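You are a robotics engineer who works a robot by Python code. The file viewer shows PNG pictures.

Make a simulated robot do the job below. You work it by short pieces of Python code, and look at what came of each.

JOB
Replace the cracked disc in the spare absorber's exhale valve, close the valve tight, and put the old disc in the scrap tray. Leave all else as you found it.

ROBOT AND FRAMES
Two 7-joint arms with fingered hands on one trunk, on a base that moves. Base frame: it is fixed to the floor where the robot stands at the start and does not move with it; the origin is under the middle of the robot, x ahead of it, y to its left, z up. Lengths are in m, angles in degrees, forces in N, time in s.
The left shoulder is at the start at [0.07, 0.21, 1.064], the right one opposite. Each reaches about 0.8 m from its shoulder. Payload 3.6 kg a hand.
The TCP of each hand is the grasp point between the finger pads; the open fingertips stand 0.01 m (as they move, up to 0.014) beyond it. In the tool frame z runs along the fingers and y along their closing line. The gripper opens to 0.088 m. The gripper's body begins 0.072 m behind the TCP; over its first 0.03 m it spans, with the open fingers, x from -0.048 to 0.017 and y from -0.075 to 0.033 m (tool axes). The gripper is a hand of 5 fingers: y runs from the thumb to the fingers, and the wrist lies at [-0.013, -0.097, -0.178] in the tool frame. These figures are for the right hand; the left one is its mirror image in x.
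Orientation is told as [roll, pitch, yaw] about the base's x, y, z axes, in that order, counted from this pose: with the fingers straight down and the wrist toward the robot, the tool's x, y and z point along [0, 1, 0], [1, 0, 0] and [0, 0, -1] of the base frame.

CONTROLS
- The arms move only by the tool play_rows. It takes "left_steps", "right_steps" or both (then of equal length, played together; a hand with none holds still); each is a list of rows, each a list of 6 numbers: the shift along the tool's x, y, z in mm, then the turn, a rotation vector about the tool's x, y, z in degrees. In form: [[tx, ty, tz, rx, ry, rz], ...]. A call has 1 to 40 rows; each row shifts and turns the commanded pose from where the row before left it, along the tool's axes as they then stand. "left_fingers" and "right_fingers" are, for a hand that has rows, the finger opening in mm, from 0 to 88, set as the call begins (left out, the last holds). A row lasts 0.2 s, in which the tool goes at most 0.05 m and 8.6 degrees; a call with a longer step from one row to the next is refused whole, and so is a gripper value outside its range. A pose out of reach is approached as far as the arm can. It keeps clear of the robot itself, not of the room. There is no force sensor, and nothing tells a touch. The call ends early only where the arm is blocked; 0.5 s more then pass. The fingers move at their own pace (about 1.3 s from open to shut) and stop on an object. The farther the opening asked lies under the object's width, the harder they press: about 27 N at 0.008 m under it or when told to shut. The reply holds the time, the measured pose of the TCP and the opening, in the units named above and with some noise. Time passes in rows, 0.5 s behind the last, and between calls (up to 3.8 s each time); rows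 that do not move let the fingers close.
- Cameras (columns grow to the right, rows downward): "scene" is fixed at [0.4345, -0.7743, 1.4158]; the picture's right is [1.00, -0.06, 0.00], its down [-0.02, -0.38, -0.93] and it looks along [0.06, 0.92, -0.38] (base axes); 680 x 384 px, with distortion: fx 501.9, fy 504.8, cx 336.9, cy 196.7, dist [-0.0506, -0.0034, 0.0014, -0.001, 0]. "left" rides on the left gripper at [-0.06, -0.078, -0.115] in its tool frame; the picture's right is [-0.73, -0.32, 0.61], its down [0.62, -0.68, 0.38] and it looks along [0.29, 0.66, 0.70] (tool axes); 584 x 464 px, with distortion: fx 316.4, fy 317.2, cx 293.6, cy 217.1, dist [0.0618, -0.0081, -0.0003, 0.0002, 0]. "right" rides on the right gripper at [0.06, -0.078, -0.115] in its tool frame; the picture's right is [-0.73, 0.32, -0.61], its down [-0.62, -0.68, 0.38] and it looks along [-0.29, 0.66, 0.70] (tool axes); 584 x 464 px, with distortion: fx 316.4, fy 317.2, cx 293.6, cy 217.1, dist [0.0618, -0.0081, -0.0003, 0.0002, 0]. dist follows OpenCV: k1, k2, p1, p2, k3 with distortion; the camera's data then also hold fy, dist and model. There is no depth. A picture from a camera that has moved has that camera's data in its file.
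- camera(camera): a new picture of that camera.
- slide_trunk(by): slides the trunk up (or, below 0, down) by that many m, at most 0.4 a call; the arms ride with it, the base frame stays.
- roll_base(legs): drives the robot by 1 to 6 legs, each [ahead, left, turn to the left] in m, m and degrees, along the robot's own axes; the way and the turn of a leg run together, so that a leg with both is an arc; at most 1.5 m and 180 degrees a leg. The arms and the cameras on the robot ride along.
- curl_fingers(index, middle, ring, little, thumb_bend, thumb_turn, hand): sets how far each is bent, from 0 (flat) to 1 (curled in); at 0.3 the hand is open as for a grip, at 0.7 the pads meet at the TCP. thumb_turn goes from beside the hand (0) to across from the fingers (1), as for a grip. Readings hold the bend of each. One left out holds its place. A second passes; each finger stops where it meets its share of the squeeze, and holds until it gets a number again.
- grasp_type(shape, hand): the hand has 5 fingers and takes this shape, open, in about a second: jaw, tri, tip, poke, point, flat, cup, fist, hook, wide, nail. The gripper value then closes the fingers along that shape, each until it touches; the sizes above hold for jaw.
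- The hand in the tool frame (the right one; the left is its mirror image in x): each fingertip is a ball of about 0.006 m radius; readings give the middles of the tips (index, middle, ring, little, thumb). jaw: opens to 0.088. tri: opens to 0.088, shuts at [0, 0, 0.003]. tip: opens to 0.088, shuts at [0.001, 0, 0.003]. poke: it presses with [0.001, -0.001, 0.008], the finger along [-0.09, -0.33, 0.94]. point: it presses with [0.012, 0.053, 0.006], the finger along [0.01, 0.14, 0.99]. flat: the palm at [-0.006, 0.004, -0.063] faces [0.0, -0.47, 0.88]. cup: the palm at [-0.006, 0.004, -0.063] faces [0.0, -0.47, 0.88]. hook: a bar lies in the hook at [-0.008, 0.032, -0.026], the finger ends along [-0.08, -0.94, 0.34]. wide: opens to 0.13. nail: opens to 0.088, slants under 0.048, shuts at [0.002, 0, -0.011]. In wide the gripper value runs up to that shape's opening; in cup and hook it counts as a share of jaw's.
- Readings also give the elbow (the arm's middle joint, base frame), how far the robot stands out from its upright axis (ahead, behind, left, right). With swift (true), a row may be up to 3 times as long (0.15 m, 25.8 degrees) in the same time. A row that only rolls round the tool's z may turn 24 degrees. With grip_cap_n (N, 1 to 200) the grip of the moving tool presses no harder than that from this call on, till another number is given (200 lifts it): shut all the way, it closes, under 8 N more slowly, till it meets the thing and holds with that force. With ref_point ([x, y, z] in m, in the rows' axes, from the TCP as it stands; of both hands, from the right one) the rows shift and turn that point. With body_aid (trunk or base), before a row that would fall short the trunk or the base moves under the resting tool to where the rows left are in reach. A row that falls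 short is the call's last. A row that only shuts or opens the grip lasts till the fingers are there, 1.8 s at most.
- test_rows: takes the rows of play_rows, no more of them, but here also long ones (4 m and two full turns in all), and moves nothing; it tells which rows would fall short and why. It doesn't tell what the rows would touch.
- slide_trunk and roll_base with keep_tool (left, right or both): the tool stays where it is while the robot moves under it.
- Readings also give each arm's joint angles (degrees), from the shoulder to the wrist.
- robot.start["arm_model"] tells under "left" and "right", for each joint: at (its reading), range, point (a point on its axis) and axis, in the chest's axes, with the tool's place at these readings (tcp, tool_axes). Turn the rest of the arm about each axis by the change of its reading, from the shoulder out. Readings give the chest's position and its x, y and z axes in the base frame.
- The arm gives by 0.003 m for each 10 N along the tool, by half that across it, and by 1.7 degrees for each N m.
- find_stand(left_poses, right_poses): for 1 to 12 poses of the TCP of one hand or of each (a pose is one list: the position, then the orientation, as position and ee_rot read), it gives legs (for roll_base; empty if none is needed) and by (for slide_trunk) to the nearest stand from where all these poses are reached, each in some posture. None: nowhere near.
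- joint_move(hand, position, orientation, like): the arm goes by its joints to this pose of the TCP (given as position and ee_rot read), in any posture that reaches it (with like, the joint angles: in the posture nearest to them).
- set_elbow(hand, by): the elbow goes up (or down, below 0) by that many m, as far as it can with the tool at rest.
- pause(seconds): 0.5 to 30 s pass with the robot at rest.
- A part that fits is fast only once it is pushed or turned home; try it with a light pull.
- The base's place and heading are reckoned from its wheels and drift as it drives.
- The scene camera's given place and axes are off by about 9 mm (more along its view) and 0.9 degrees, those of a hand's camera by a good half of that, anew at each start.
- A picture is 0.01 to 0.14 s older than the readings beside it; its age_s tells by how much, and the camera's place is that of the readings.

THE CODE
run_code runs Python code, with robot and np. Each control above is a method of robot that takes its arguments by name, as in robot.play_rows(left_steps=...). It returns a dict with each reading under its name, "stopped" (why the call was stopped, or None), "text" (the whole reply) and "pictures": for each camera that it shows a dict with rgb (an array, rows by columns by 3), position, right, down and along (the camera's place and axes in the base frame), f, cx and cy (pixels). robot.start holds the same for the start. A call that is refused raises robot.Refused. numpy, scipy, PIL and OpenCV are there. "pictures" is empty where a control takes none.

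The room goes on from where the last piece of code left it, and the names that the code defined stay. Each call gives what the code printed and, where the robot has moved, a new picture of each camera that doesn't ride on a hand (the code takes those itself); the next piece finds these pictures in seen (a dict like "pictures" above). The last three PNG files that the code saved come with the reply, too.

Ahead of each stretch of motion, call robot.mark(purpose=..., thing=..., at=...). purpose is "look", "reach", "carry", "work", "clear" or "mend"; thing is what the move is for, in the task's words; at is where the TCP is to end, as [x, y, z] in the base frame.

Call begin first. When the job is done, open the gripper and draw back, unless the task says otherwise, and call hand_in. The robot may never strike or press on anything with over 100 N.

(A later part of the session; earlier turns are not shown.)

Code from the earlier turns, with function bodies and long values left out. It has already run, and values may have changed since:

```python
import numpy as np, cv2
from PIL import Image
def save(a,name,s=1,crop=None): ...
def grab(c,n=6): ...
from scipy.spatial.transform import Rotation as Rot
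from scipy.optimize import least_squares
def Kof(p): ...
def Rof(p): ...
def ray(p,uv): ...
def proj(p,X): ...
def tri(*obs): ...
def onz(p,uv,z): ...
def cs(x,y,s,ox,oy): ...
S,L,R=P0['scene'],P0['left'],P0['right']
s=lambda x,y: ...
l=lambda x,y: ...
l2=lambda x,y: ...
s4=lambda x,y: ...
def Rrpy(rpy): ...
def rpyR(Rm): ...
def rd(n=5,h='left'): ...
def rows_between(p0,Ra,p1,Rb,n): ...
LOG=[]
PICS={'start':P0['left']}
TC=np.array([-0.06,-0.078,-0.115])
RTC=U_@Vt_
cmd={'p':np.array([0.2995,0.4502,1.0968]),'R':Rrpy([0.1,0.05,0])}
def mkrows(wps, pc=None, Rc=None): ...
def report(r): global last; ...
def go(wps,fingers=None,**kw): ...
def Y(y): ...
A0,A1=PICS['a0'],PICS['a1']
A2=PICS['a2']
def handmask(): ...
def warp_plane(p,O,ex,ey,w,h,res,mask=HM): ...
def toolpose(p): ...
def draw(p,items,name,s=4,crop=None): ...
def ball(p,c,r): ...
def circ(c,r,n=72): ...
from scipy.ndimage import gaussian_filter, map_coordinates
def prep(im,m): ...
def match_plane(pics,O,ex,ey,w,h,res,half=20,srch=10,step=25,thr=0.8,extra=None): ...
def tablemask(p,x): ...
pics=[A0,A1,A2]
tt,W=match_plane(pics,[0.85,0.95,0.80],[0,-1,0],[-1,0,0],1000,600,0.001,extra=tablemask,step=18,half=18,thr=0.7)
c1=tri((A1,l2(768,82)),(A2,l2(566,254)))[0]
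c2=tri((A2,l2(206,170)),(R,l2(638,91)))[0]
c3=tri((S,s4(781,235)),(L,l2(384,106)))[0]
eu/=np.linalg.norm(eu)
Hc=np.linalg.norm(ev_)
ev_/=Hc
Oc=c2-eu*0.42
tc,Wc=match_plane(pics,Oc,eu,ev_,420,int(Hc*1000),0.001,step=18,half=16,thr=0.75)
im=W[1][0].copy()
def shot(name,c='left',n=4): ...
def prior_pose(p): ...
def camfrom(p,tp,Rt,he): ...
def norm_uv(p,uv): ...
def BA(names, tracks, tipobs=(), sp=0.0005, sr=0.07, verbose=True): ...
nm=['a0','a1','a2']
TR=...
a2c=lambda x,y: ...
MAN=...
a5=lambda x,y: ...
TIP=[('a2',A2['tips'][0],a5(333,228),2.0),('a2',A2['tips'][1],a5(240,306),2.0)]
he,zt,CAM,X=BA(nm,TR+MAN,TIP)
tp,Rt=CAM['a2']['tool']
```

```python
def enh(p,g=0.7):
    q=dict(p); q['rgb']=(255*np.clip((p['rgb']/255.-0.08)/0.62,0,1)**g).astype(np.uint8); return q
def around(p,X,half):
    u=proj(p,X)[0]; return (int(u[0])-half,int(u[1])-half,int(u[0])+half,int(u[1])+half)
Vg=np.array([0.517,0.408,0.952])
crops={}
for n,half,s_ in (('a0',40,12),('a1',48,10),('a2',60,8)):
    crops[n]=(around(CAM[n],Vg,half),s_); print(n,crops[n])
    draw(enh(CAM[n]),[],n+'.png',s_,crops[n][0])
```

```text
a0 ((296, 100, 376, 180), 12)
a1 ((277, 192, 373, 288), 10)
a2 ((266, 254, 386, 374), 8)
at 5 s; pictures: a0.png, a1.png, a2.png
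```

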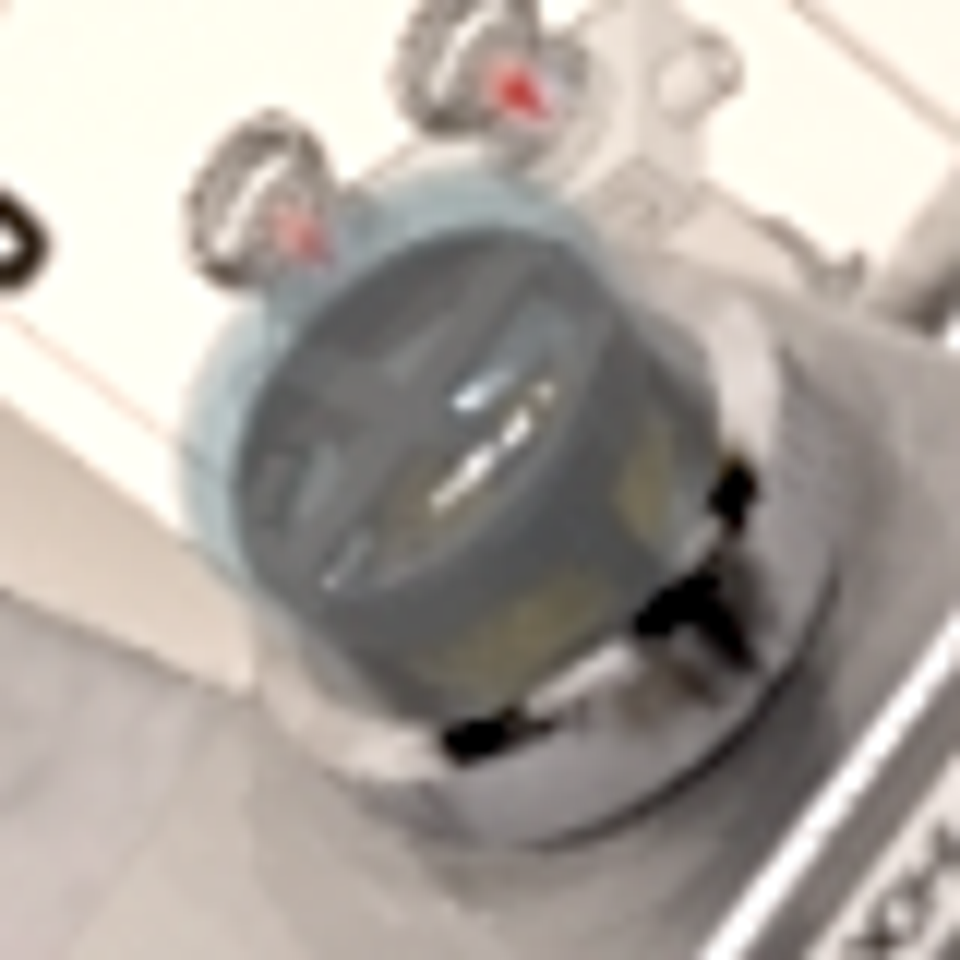

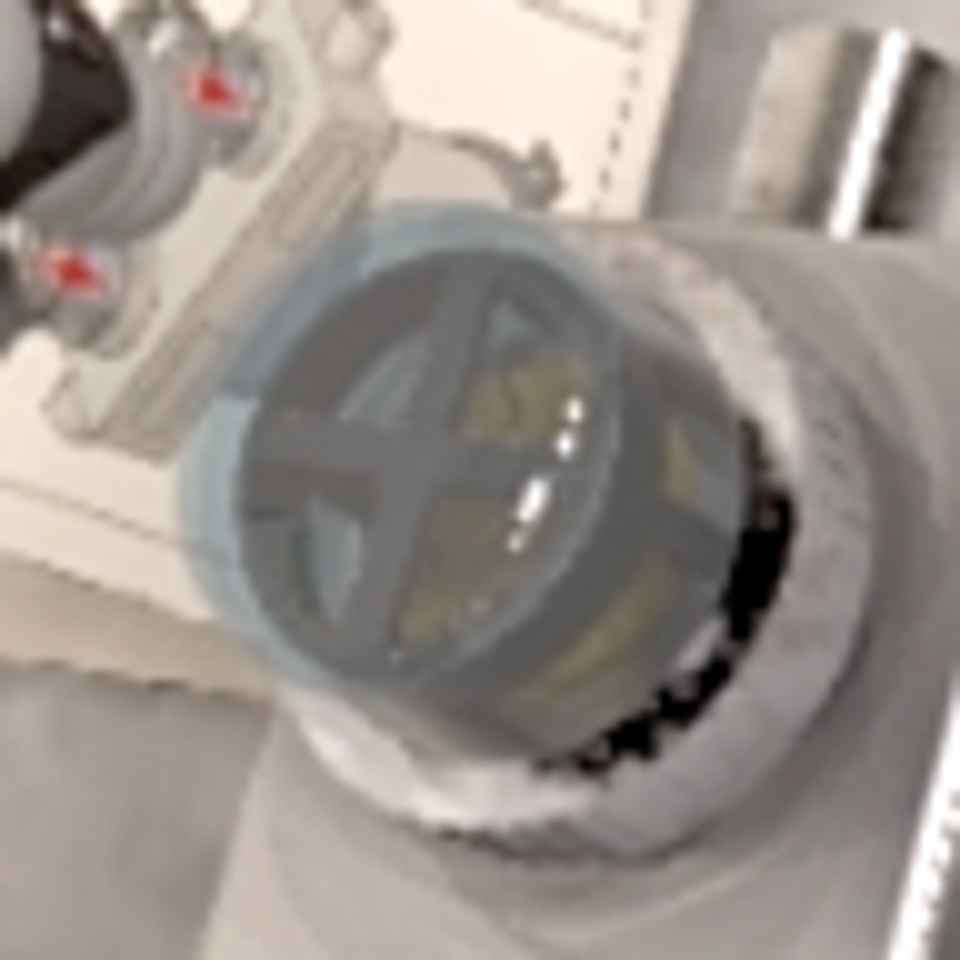

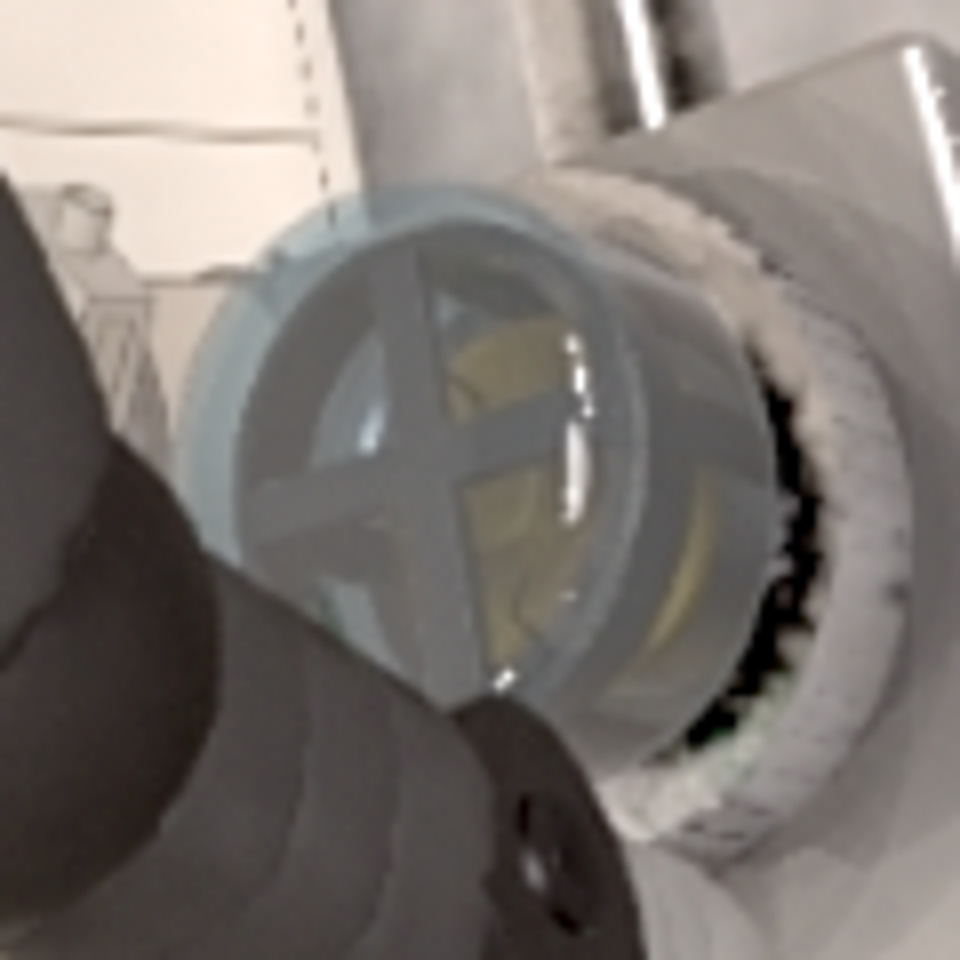

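```python
def cp(n,pts,cr=None):
    (c,s_)=cr or crops[n]; return [(n,cs(x,y,s_,c[0],c[1])) for x,y in pts]
E={}
E['cage_top']=cp('a0',[(238,480),(280,370),(370,275),(480,228),(545,240),(600,330),(500,520),(400,595)])+cp('a1',[(238,500),(275,370),(370,275),(470,248),(570,290),(622,410),(570,560),(460,665),(290,650)])+cp('a2',[(235,490),(265,360),(350,260),(460,220),(560,250),(632,350),(648,440),(625,570),(550,690)])
E['dome_top']=cp('a0',[(180,460),(215,340),(360,200),(450,163)])+cp('a1',[(178,490),(215,385),(300,270),(420,202)])+cp('a2',[(180,420),(215,325),(300,225),(410,183)])
E['ring_bot']=cp('a0',[(530,848),(640,812),(740,730),(820,615),(843,540)])+cp('a1',[(620,860),(720,820),(820,700),(868,580),(872,500)])+cp('a2',[(735,862),(830,770),(890,650),(912,530),(890,410)])
E['ring_top']=cp('a0',[(255,660),(300,745),(400,785),(500,765),(600,705),(750,510),(780,400),(750,310)])+cp('a1',[(310,730),(400,810),(500,830),(600,800),(720,690),(792,540),(790,420),(740,310),(650,240)])+cp('a2',[(650,842),(750,765),(810,630),(830,500),(800,340),(720,230),(600,170)])
E['dome_ring']=cp('a1',[(430,755),(530,760),(640,715),(720,610),(745,500),(735,410)])+cp('a2',[(620,778),(720,700),(770,580),(775,450),(735,340)])
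def fitcircs(E,x0,cams=None,fix=None):
    cams=cams or CAM; keys=list(E)
    RY={k:[ray(cams[n],uv) for n,uv in E[k]] for k in keys}
    def res(x):
        o=[]
        for i,k in enumerate(keys):
            z,r_=x[2+2*i:4+2*i]
            for c,d in RY[k]:
                P_=c+d*(z-c[2])/d[2]; o.append((np.hypot(*(P_[:2]-x[:2]))-r_)*1000)
            if fix and k in fix:
                if fix[k][0] is not None: o.append((z-fix[k][0])*1e5)
                if fix[k][1] is not None: o.append((r_-fix[k][1])*1e5)
        return np.array(o)
    x=list(x0[:2])
    for k in keys: x+=[x0[2],0.022]
    sol=least_squares(res,x,x_scale=0.001,loss='soft_l1',f_scale=0.5); x=sol.x
    print('axis',x[:2].round(4),'rms',np.sqrt(np.mean(sol.fun**2)).round(2),{k:(x[2+2*i].round(4),x[3+2*i].round(4)) for i,k in enumerate(keys)})
    return x[:2],{k:(x[2+2*i],x[3+2*i]) for i,k in enumerate(keys)}
ax,CI=fitcircs(E,[0.517,0.408,0.955])
ims=[draw(enh(CAM[n]),[(circ([*ax,z],r_),(0,255,0)) for z,r_ in CI.values()],None,crops[n][1]*0.6,crops[n][0]) for n in nm]
save(np.hstack(ims),'w.png')
```

```text
axis [0.5108 0.4086] rms 0.47 {'cage_top': (np.float64(0.9705), np.float64(0.0206)), 'dome_top': (np.float64(0.9775), np.float64(0.022)), 'ring_bot': (np.float64(0.938), np.float64(0.0286)), 'ring_top': (np.float64(0.9538), np.float64(0.0292)), 'dome_ring': (np.float64(0.9523), np.float64(0.0233))}
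at 5 s; pictures: w.png
```

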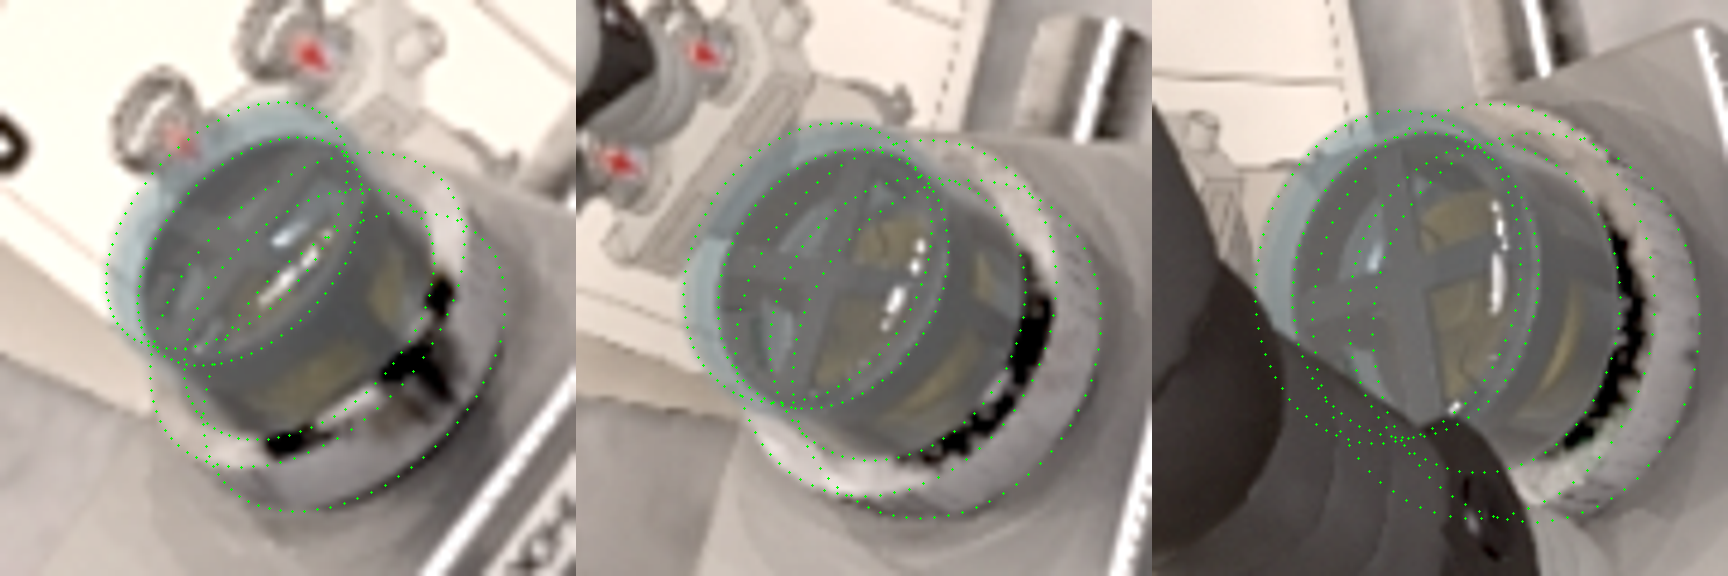

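```python
AX=np.array([0.5108,0.4086])
def at(z,xy=None): return np.array([*(AX if xy is None else xy),z])
for y0 in (-70,-80,-90):
    rows,_,_=mkrows([(at(1.005),Y(y0+8),4),(at(0.952),Y(y0),4)])
    t=robot.test_rows(left_steps=rows+[[0,0,0,0,0,-10.]]*19); print(y0,t['text'][:330])
print(last['text'])
```

```text
-70 left hand would fall short: row 26, 27 (row 26: joint 2, 6 at its end (1 is at the shoulder); short by 0.002 m and 11.0 degrees; another posture of the arm reaches the last pose; with body_aid the robot looks for a place from which the rows are in reach)
left fingertips at the last pose, as now bent (base frame): [[0.492, 0.45, 
-80 left hand would fall short: row 27 (row 27: joint 2, 6 at its end (1 is at the shoulder); short by 0.002 m and 11.0 degrees; another posture of the arm reaches the last pose; with body_aid the robot looks for a place from which the rows are in reach)
left fingertips at the last pose, as now bent (base frame): [[0.5, 0.453, 0.948
-90 left hand would fall short: row 4, 5, 6, 7, 8 (row 4: joint 5, 6 at its end (1 is at the shoulder); short by 0.007 m and 4.0 degrees; another posture of the arm reaches the last pose; with body_aid the robot looks for a place from which the rows are in reach)
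left fingertips at the last pose, as now bent (base frame): [[0.508, 0
clock: 5.0
left_position: [0.4755, 0.4036, 1.0404]
left_ee_rot: [0.1, -0.1, -55.1]
left_opening: 0.0793
left_shape: tri
left_bend: [0.33, 0.33, 0.95, 0.96, 0.36, 0.98]
left_fingertips: [[-0.0066, 0.0462, 0.0034], [0.0067, 0.0461, 0.0035], [0.0212, -0.006, -0.0463], [0.0303, -0.0065, -0.0519], [0.0001, -0.0465, 0.0015]]
left_joint angles: [-18.0, 113.8, 23.0, 85.7, 141.4, -71.2, -53.8]
left_elbow: [0.1363, 0.4874, 1.1812]
right_position: [0.4439, 0.0487, 1.1725]
right_ee_rot: [0.0, 0.0, 0.0]
right_opening: 0.0873
right_shape: jaw
right_bend: [0.3, 0.3, 0.3, 0.3, 0.3, 0.97]
right_fingertips: [[0.0044, 0.0488, 0.0019], [-0.0091, 0.0501, 0.0023], [-0.0231, 0.0505, 0.0005], [-0.0355, 0.0481, -0.0158], [0.0001, -0.0506, 0.001]]
right_joint angles: [147.3, 10.5, -103.7, 89.3, 110.2, -80.9, 74.9]
right_elbow: [0.2409, -0.236, 1.3187]
left joints allow a turn about the tool's z of: [20.0, -140.0]
trunk travel left (down, up): [-0.6, 0.34]
robot x, y, heading: [-0.0014, 0.0035, -0.2]
stands out: [0.529, 0.267, 0.564, 0.3]
chest position: [0.0031, 0.0014, 1.0633]
chest axes: [[1.0, 0.0, -0.0021], [0.0, 1.0, -0.0017], [0.0021, 0.0017, 1.0]]
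at 5 s; pictures: scene
```

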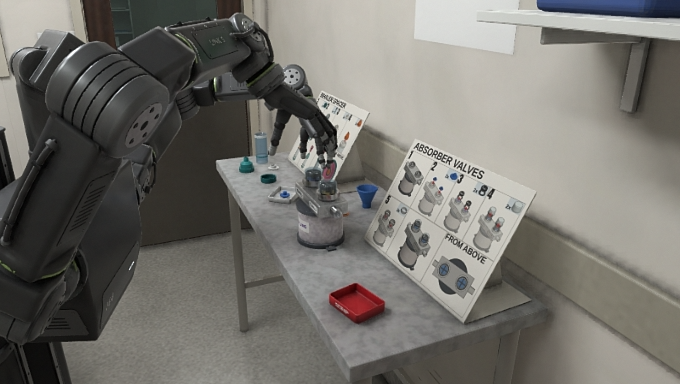

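```python
robot.mark(purpose='reach',thing='ring of the exhale valve',at=at(0.952).tolist())
r=go([(at(1.005),Y(-65),3),(at(0.965),Y(-70),3),(at(0.952),Y(-70),2)],fingers=80)
shot('b0')
def cal(n):
    tp,Rt=prior_pose(PICS[n]); CAM[n]=camfrom(PICS[n],tp,Rt,he); CAM[n]['tool']=(tp,Rt); return CAM[n]
c=cal('b0'); print(c['tool'][0],rpyR(c['tool'][1]))
draw(enh(c),[(circ([*ax,z],r_),(0,255,0)) for z,r_ in CI.values()],'l.png',4,(190,130,440,420))
save(PICS['b0']['rgb'],'l2.png',2)
save(grab('scene')['rgb'],'s.png',10,(280,145,380,230))
```

```text
t 7.0 stop None pos [0.5102 0.4061 0.9543] rot [0.0, -0.4, -69.7] err mm [-0.6 -2.5  2.3] deg [-0.38 -0.14  0.3 ] open 0.0793
   joints [-43.0, 117.9, 31.7, 74.3, 150.3, -71.5, -78.7] bend [0.33, 0.33, 0.96, 0.96, 0.36, 0.98]
[0.50963411 0.40650147 0.95416705] [-1.47608606e-02 -2.97103086e-01 -6.97247207e+01]
at 7 s; pictures: scene, l.png, l2.png, s.png
```

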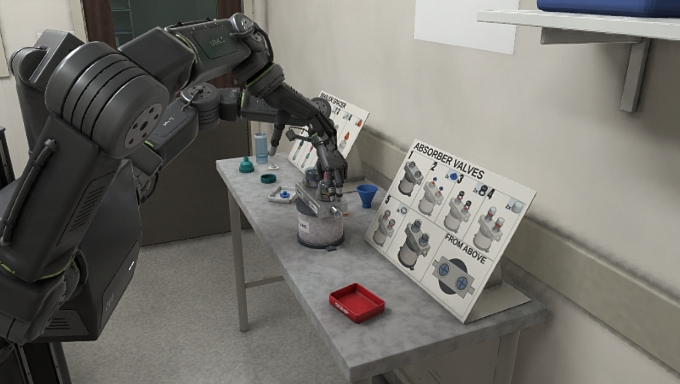

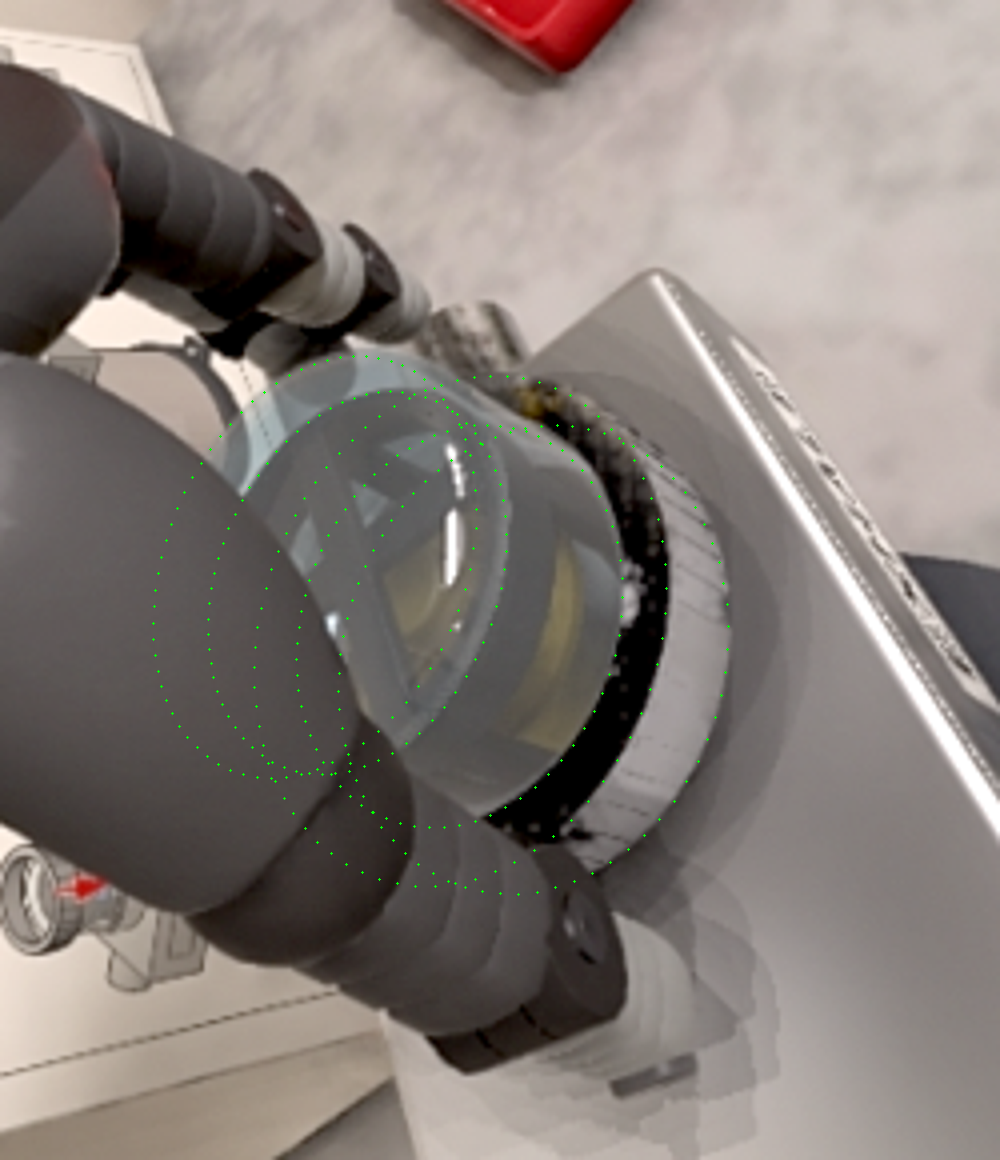

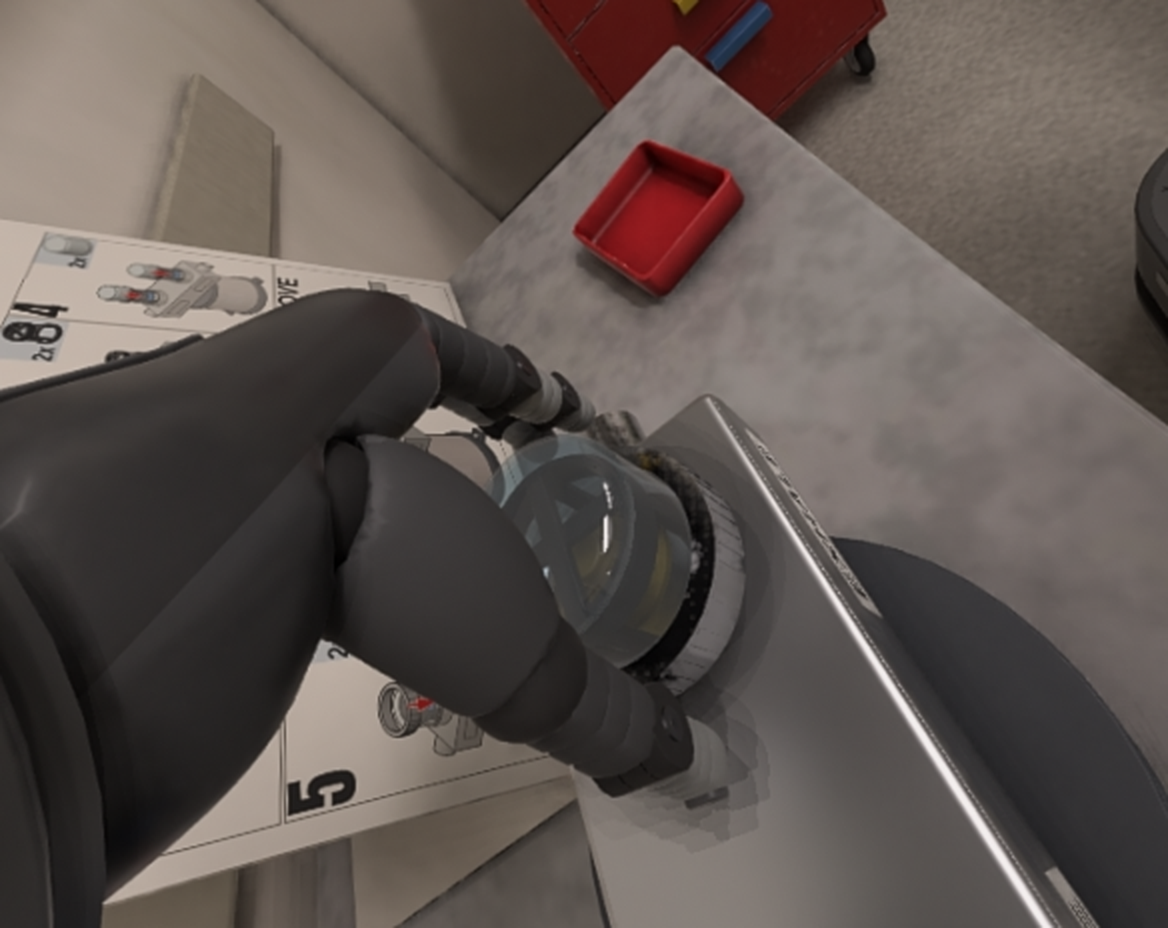

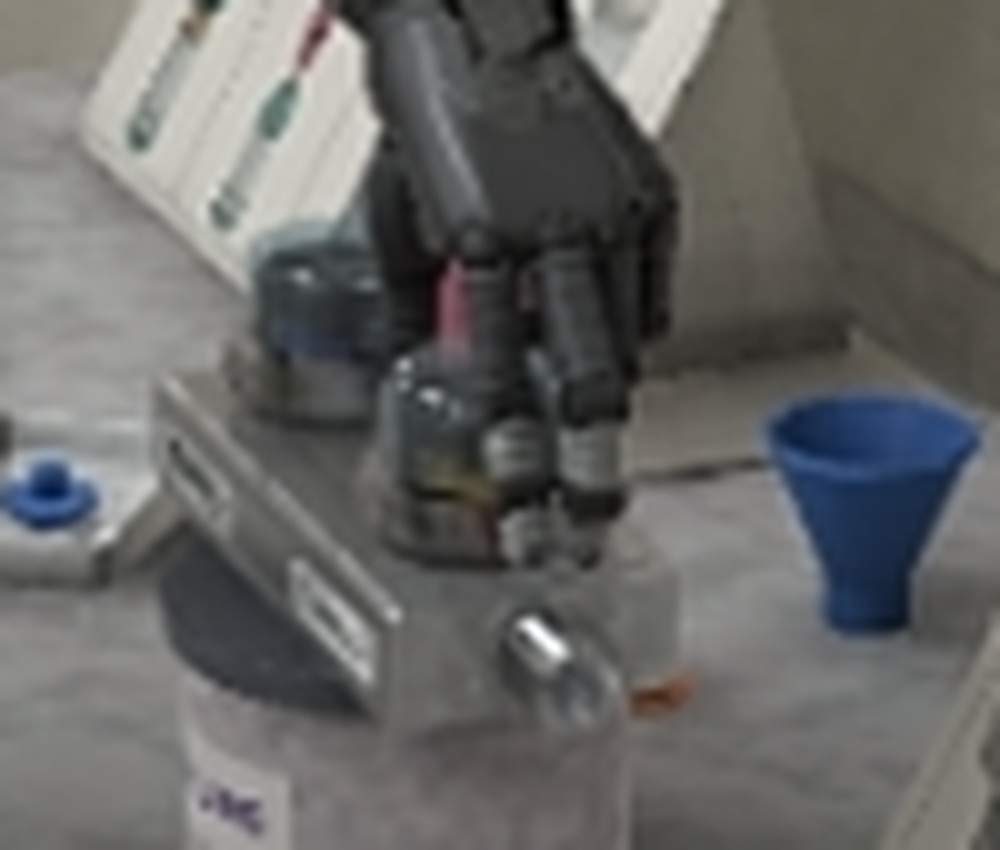

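```python
print(last['left_fingertips'])
q=grab('left'); print(toolpose(q)[0],rpyR(toolpose(q)[1]))
def shiftbetween(p,q,box):
    a=p['rgb'][box[1]:box[3],box[0]:box[2]].astype(np.float32).mean(2); b=q['rgb'][box[1]:box[3],box[0]:box[2]].astype(np.float32).mean(2)
    w=np.eye(2,3,dtype=np.float32); cc,w=cv2.findTransformECC(a,b,w,cv2.MOTION_TRANSLATION,(3,100,1e-6)); return w[:,2].round(2),round(cc,3)
print(shiftbetween(PICS['b0'],q,(330,180,420,300)),shiftbetween(PICS['b0'],q,(280,60,380,160)))
rr=grab('right'); save(rr['rgb'],'r.png',1.5)
```

```text
[[-0.0066, 0.0462, 0.0034], [0.0067, 0.0461, 0.0035], [0.021, -0.0061, -0.047], [0.0303, -0.0065, -0.0519], [0.0001, -0.0465, 0.0015]]
[0.50906822 0.40690294 0.95403411] [-2.95660020e-02 -1.94212553e-01 -6.97494677e+01]
(array([0., 0.], dtype=float32), 1.0) (array([0., 0.], dtype=float32), 1.0)
at 7 s; pictures: r.png
```

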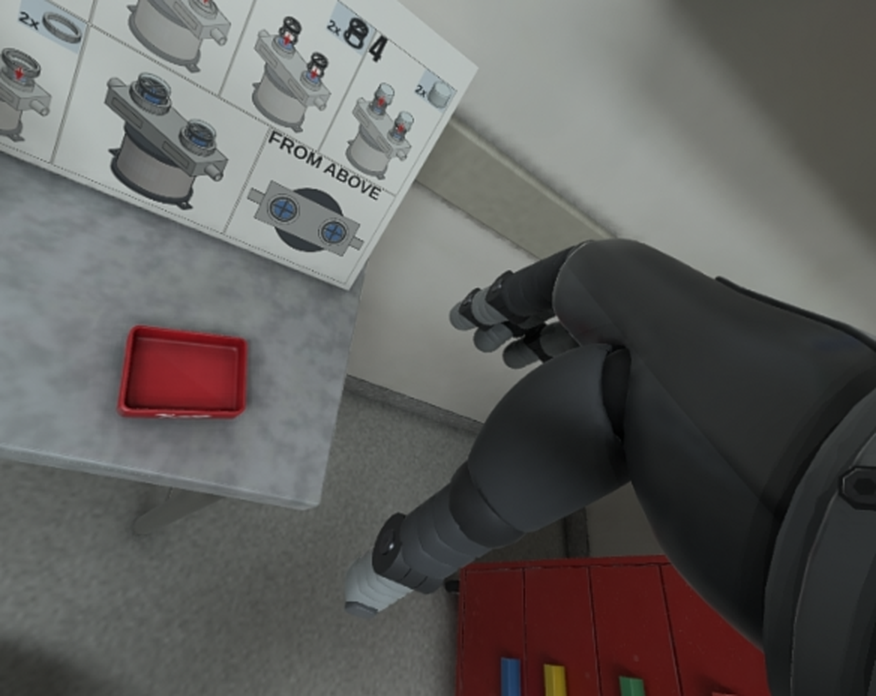

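```python
cmd['p']=cmd['p']+np.array([0,-0.0017,0])
OFFX=0.003
def ringpose(z,yaw,ox=None,xy=None):
    Rm_=Y(yaw); return at(z,xy)-Rm_@np.array([OFFX if ox is None else ox,0,0]),Rm_
robot.mark(purpose='mend',thing='ring of the exhale valve',at=ringpose(0.950,-70)[0].tolist())
r=go([(*ringpose(0.994,-70),3)])
r=robot.grasp_type(shape='jaw',hand='left'); report(r)
shot('b1')
robot.mark(purpose='reach',thing='ring of the exhale valve',at=ringpose(0.950,-70)[0].tolist())
r=go([(*ringpose(0.960,-70),3),(*ringpose(0.950,-70),2)],fingers=74)
print(r['left_fingertips'])
shot('b2'); c=cal('b2'); print(c['tool'][0],rpyR(c['tool'][1]),cmd['p'])
draw(enh(c),[(circ([*ax,z],r_),(0,255,0)) for z,r_ in CI.values()],'l.png',4,(190,130,440,420))
save(grab('scene')['rgb'],'s.png',10,(280,145,380,230))
```

```text
t 8.3 stop None pos [0.5082 0.408  0.9943] rot [-0.2, -0.3, -69.8] err mm [0.2 0.4 0.3] deg [-0.35  0.08  0.2 ] open 0.0793
   joints [-39.4, 119.1, 32.7, 72.1, 150.3, -76.5, -76.1] bend [0.33, 0.33, 0.95, 0.96, 0.36, 0.98]
t 9.2 stop None pos [0.5083 0.4078 0.9942] rot [-0.2, -0.3, -69.8] err mm [0.3 0.2 0.2] deg [-0.35  0.08  0.2 ] open 0.0857
   joints [-39.4, 119.2, 32.7, 72.0, 150.3, -76.5, -76.1] bend [0.31, 0.3, 0.37, 0.4, 0.16, 0.98]
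t 10.7 stop None pos [0.5062 0.4074 0.9512] rot [-0.2, -0.3, -69.8] err mm [-1.8 -0.2  1.2] deg [-0.35  0.08  0.2 ] open 0.0757
   joints [-41.9, 117.8, 30.0, 75.1, 150.9, -71.1, -79.1] bend [0.36, 0.37, 0.36, 0.37, 0.35, 0.98]
[[-0.0051, 0.0433, 0.0045], [0.0092, 0.0437, 0.0034], [0.0238, 0.0448, 0.0003], [0.0355, 0.0426, -0.0126], [-0.0001, -0.0433, 0.0031]]
[0.50670109 0.40748451 0.95111463] [ -0.14906808  -0.23496051 -69.785673  ] [0.50798092 0.40757394 0.95      ]
at 11 s; pictures: scene, l.png, s.png
```

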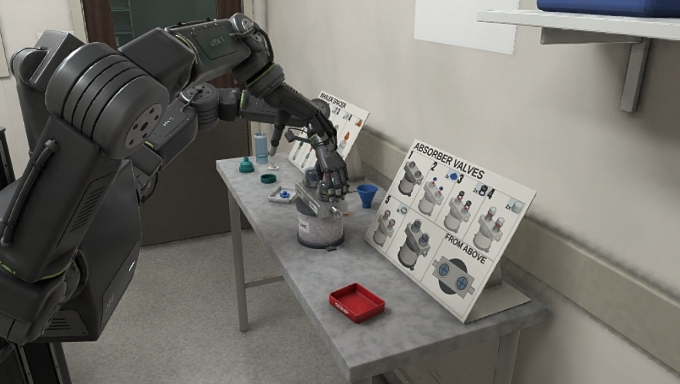

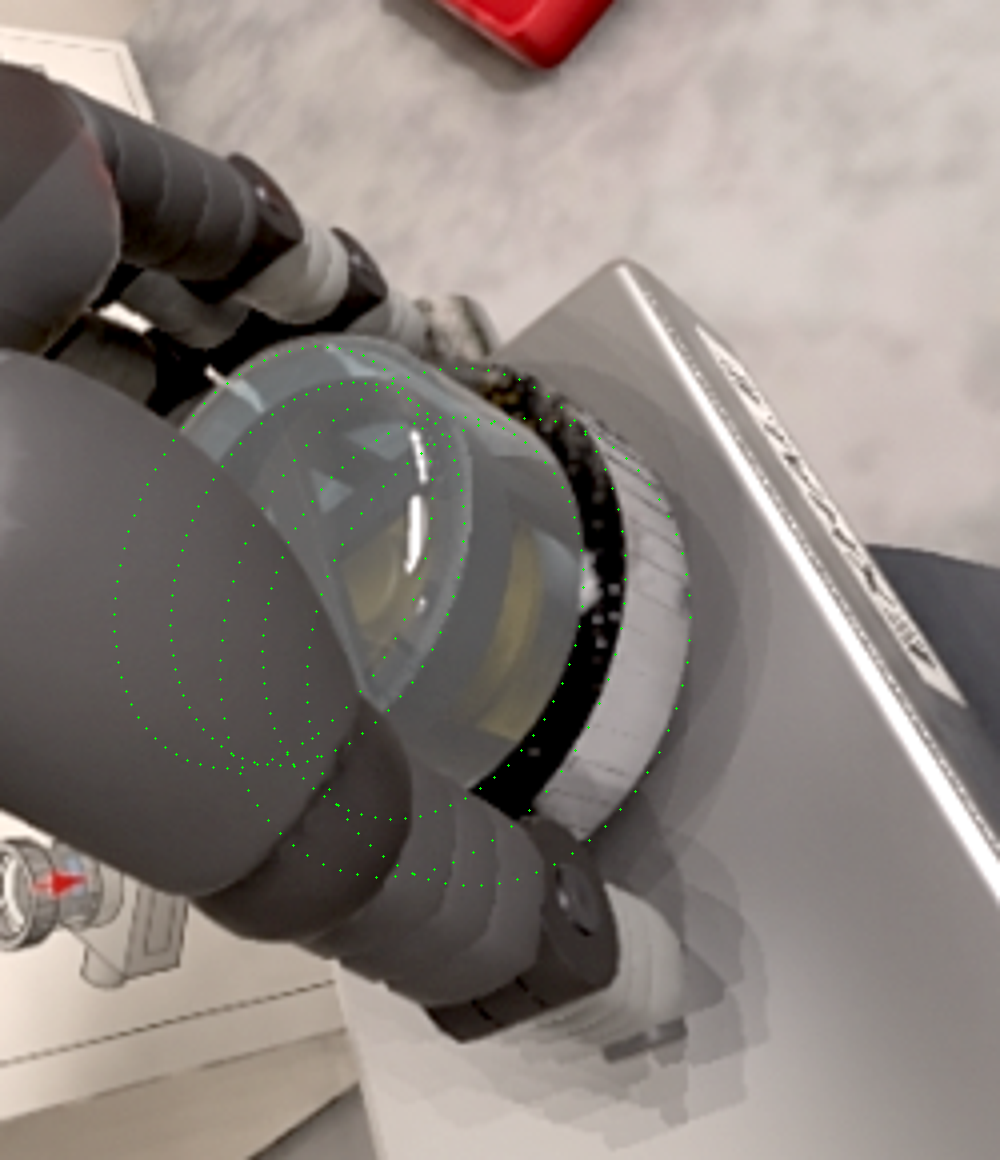

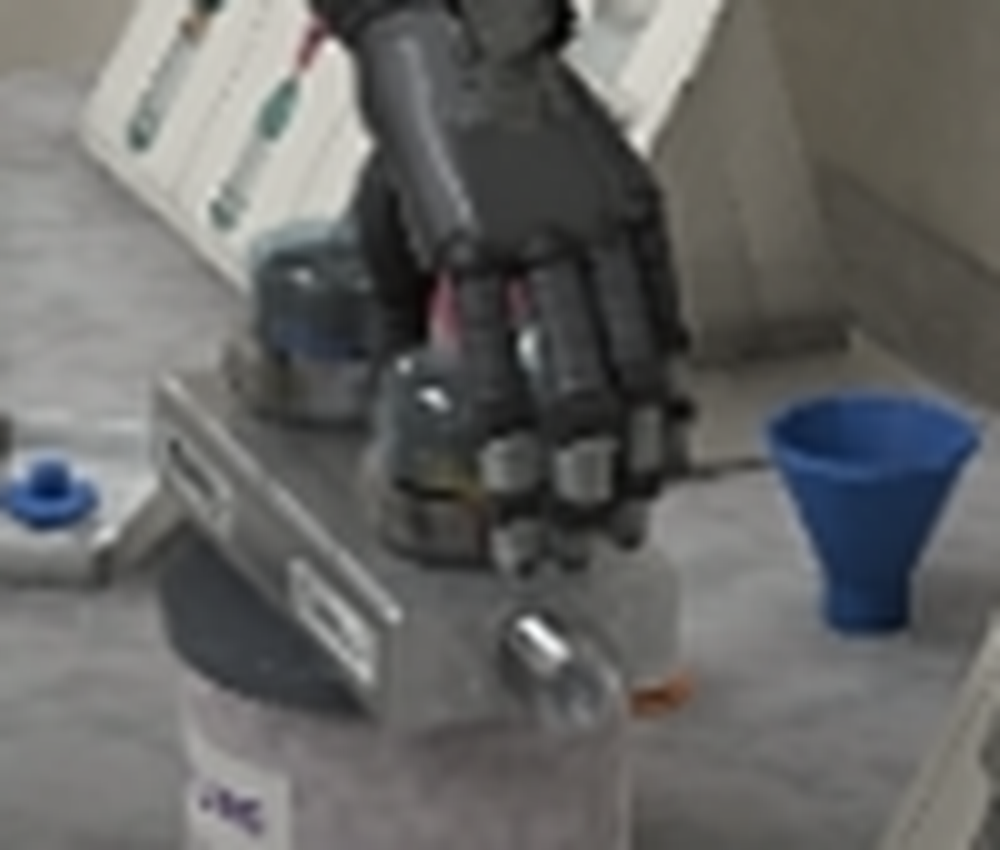

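```python
robot.mark(purpose='work',thing='ring of the exhale valve',at=ringpose(0.950,90)[0].tolist())
def grip(f,**kw):
    r=robot.play_rows(left_steps=[[0,0,0,0,0,0]],left_fingers=f,**kw); report(r); print('   tips',r['left_fingertips']); return r
r=grip(0)
shot('b3'); c=cal('b3'); print(c['tool'][0],rpyR(c['tool'][1]),cmd['p'])
draw(enh(c),[(circ([*ax,z],r_),(0,255,0)) for z,r_ in CI.values()],'l.png',4,(190,130,440,420))
save(grab('scene')['rgb'],'s.png',10,(280,145,380,230))
```

```text
t 12.6 stop None pos [0.5059 0.4079 0.951 ] rot [-0.2, -0.3, -69.7] err mm [-2.1  0.3  1. ] deg [-0.35  0.08  0.3 ] open 0.0503
   joints [-41.9, 117.8, 29.9, 75.1, 150.8, -71.0, -79.1] bend [0.48, 0.47, 0.52, 0.51, 0.47, 0.99]
   tips [[-0.0049, 0.0312, 0.0026], [0.0089, 0.0317, 0.0026], [0.0228, 0.0258, -0.0002], [0.0352, 0.0279, -0.0099], [-0.0008, -0.0315, 0.0029]]
[0.506413   0.40796154 0.95091084] [ -0.15188674  -0.23436173 -69.71649237] [0.50798092 0.40757394 0.95      ]
at 13 s; pictures: scene, l.png, s.png
```

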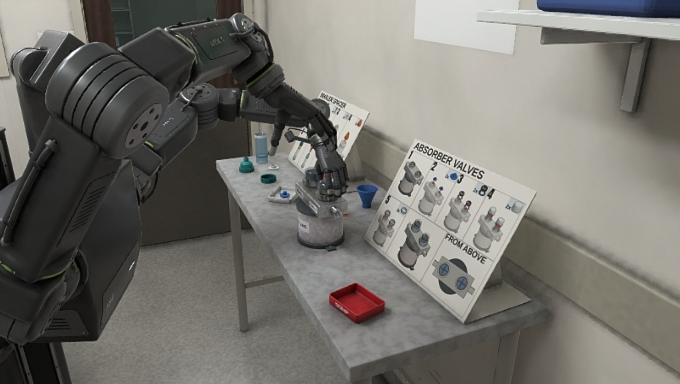

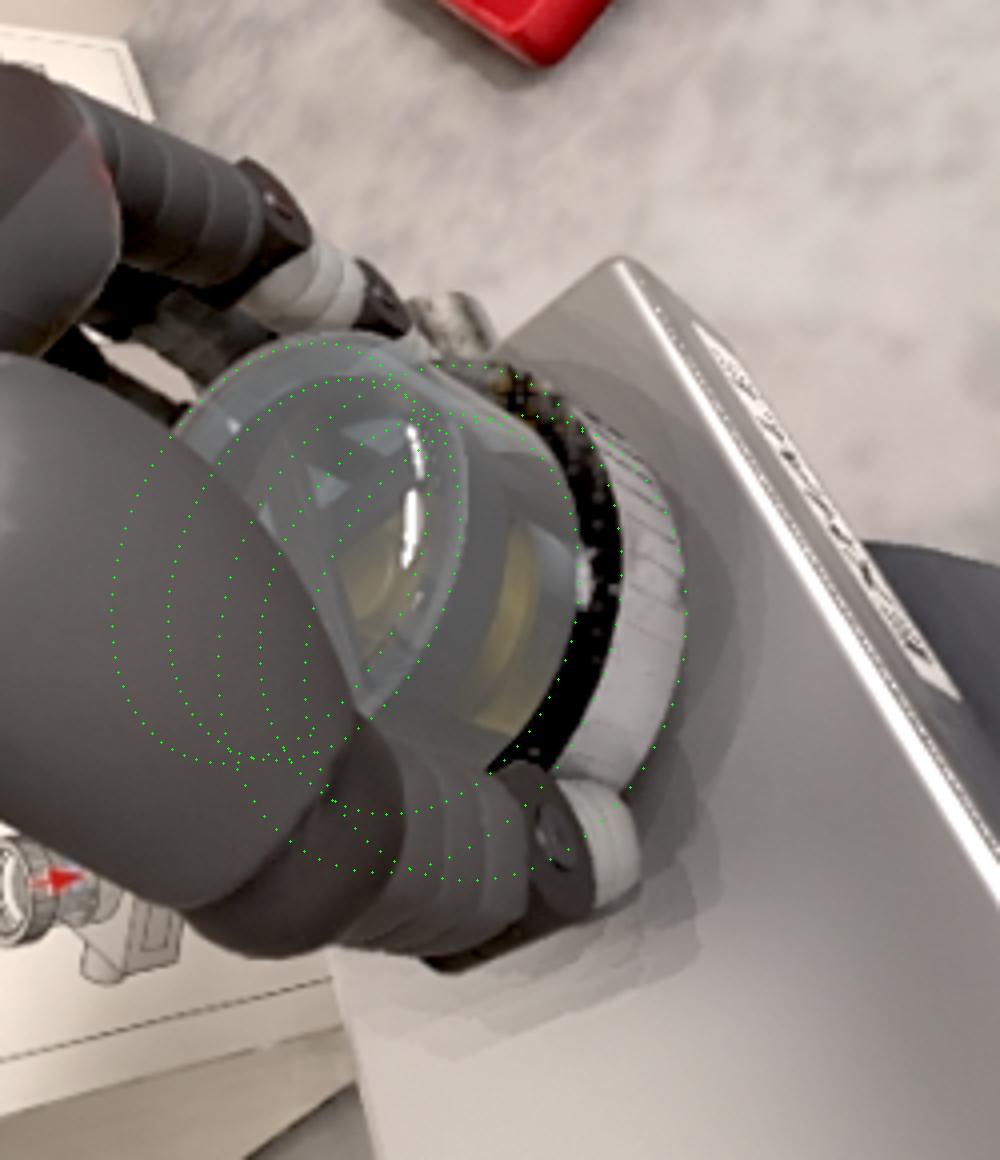

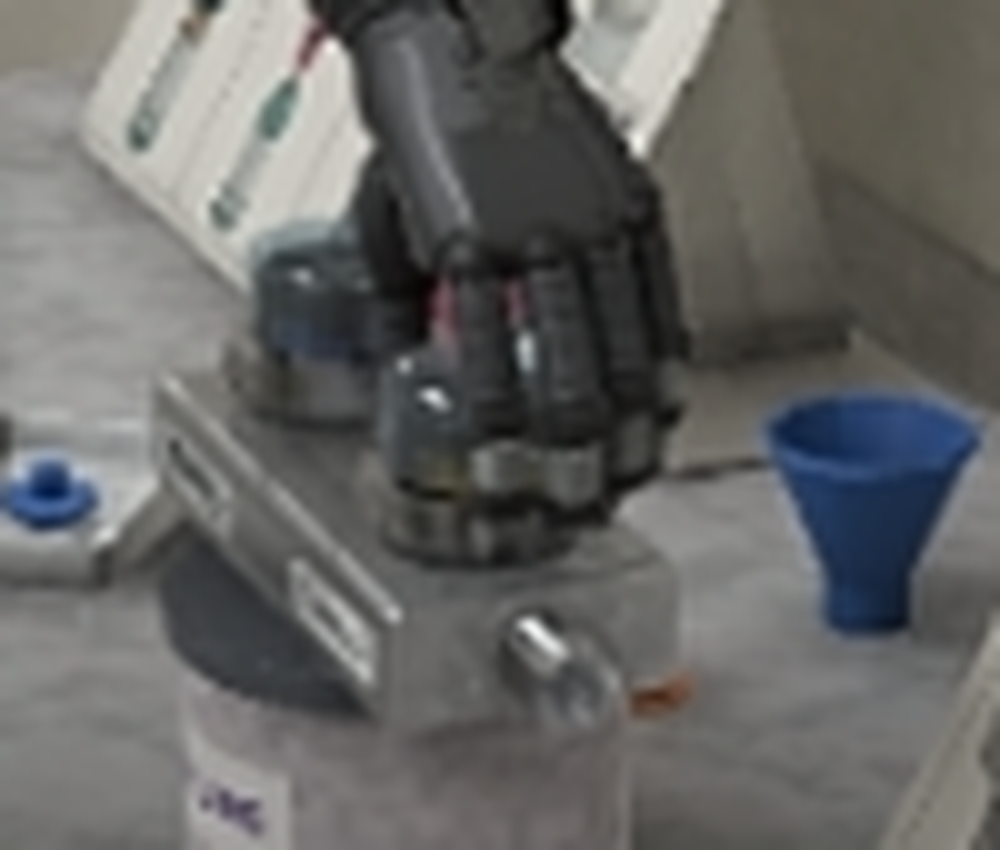

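```python
def turn(y0,y1,z0,z1,step=8.0,fingers=None,ox=None,xy=None,**kw):
    n=int(np.ceil(abs(y1-y0)/step))
    return go([(*ringpose(z0+(z1-z0)*i/n,y0+(y1-y0)*i/n,ox,xy),1) for i in range(1,n+1)],fingers=fingers,**kw)
def show(n,items=None,name='l.png',s=4,crop=(190,130,440,420)):
    c=cal(n); print(n,'tool',c['tool'][0].round(4),rpyR(c['tool'][1]).round(2))
    if items is None: items=[(circ([*ax,z],r_),(0,255,0)) for z,r_ in CI.values()]
    return draw(enh(c),items,name,s,crop)
r=turn(-70,-10,0.950,0.9505,step=7.5); print(r['left_fingertips'])
shot('c1'); show('c1')
save(grab('scene')['rgb'],'s.png',10,(280,145,380,230))
```

```text
t 14.9 stop None pos [0.5096 0.4059 0.9488] rot [-0.2, -0.2, -10.2] err mm [-0.7  0.3 -1.7] deg [-0.23 -0.16 -0.2 ] open 0.0415
   joints [-13.1, 122.2, 0.0, 104.0, 116.0, -32.5, 4.1] bend [0.48, 0.48, 0.54, 0.55, 0.55, 0.99]
[[-0.0058, 0.0305, 0.003], [0.0096, 0.0313, 0.0024], [0.0244, 0.0246, -0.0003], [0.0359, 0.0251, -0.0102], [-0.0008, -0.0315, 0.0029]]
c1 tool [0.509  0.406  0.9493] [ -0.23  -0.14 -10.18]
at 15 s; pictures: scene, l.png, s.png
```

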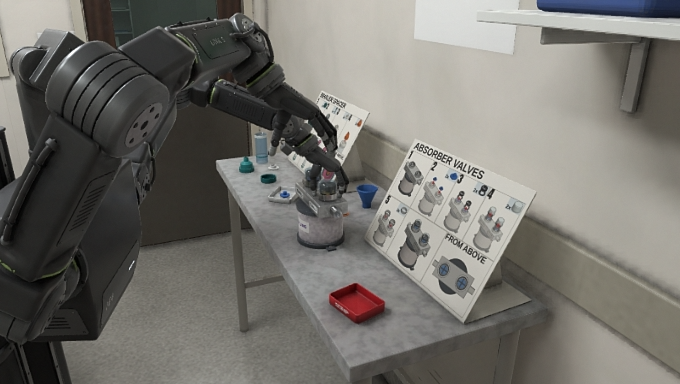

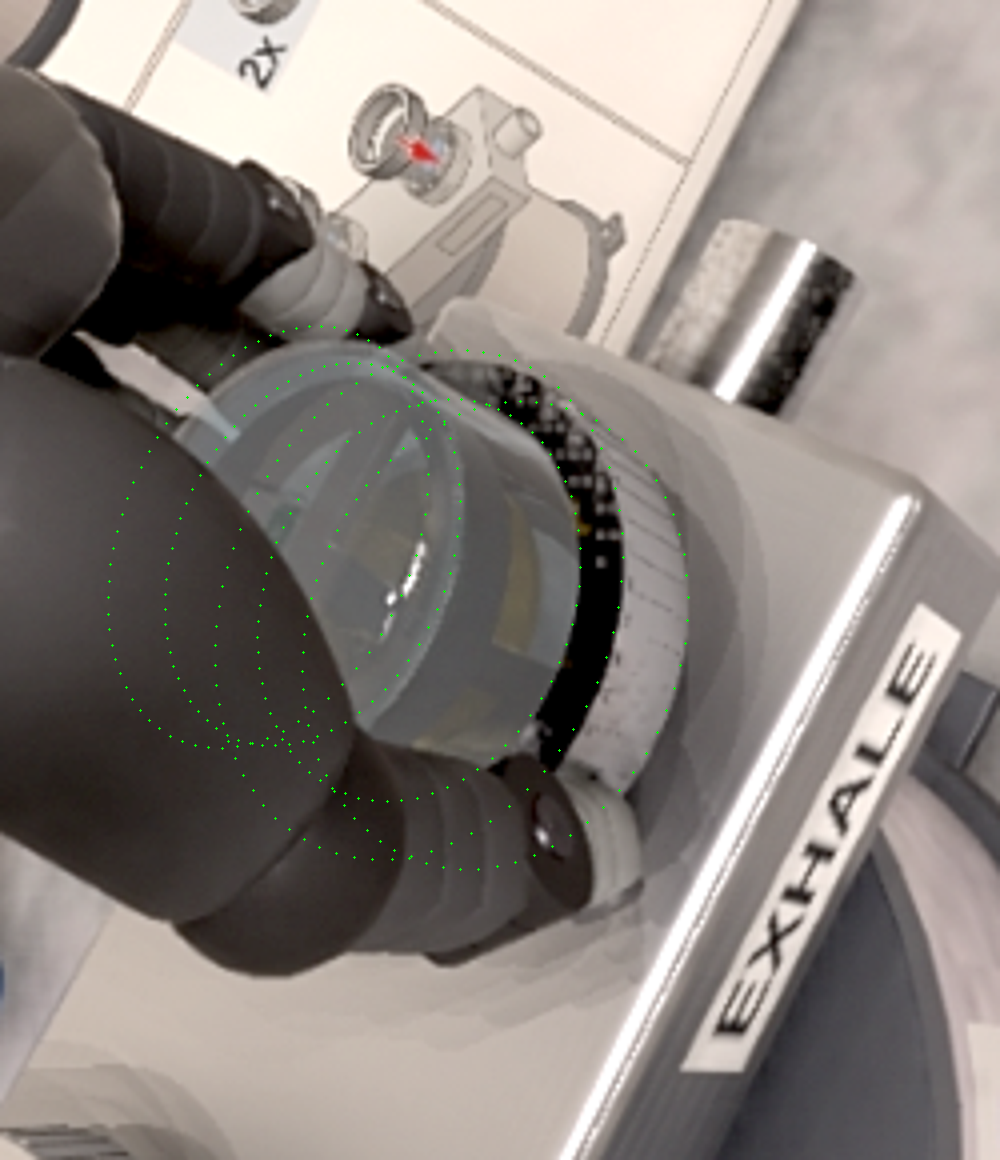

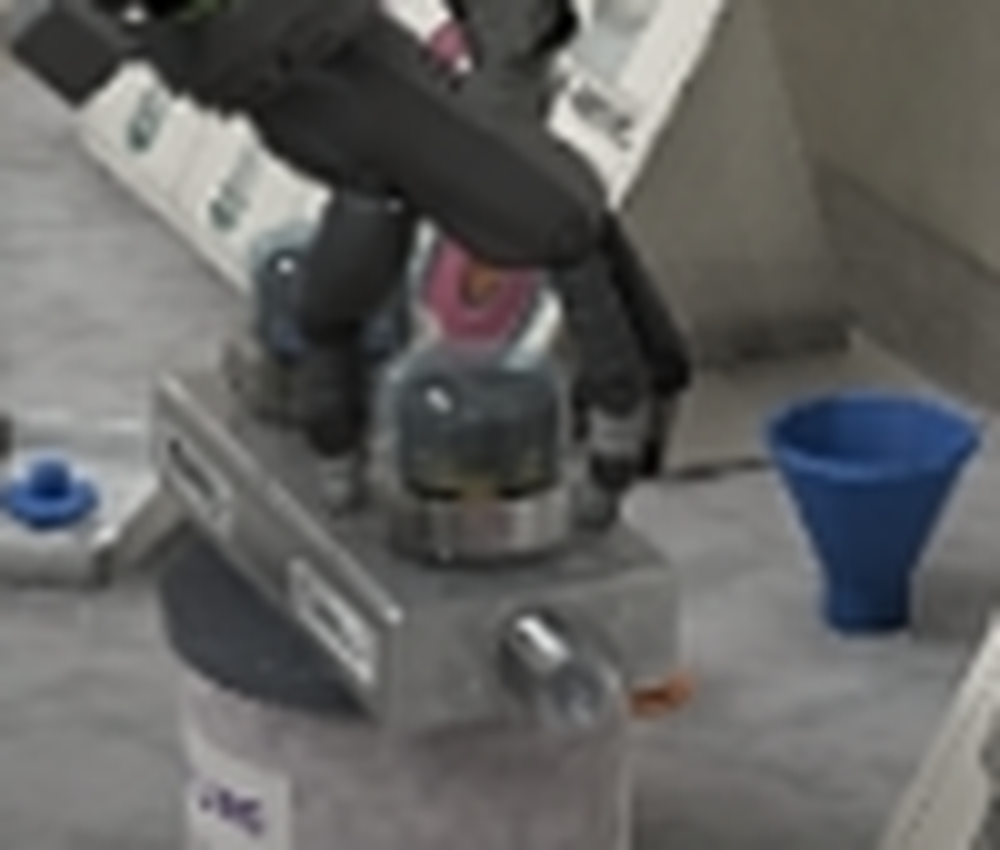

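```python
r=turn(-10,90,0.9505,0.9525,step=8.0); print(r['left_fingertips'])
shot('c2'); show('c2')
save(PICS['c2']['rgb'],'l2.png',2)
save(grab('scene')['rgb'],'s.png',10,(280,145,380,230))
```

```text
t 18.1 stop None pos [0.5123 0.4093 0.9516] rot [-0.1, -0.2, 90.0] err mm [-1.5  0.7 -0.9] deg [ 0.2 -0.1 -0. ] open 0.0413
   joints [-35.5, 145.0, 16.6, 96.3, 99.3, -77.5, 123.3] bend [0.48, 0.47, 0.53, 0.55, 0.55, 1.0]
[[-0.0044, 0.0296, 0.0034], [0.0106, 0.0308, 0.0048], [0.0229, 0.0257, -0.0004], [0.0359, 0.0251, -0.0102], [-0.0006, -0.0323, 0.003]]
c2 tool [0.5123 0.4088 0.9519] [-5.000e-02 -1.400e-01  8.995e+01]
at 18 s; pictures: scene, l.png, l2.png, s.png
```

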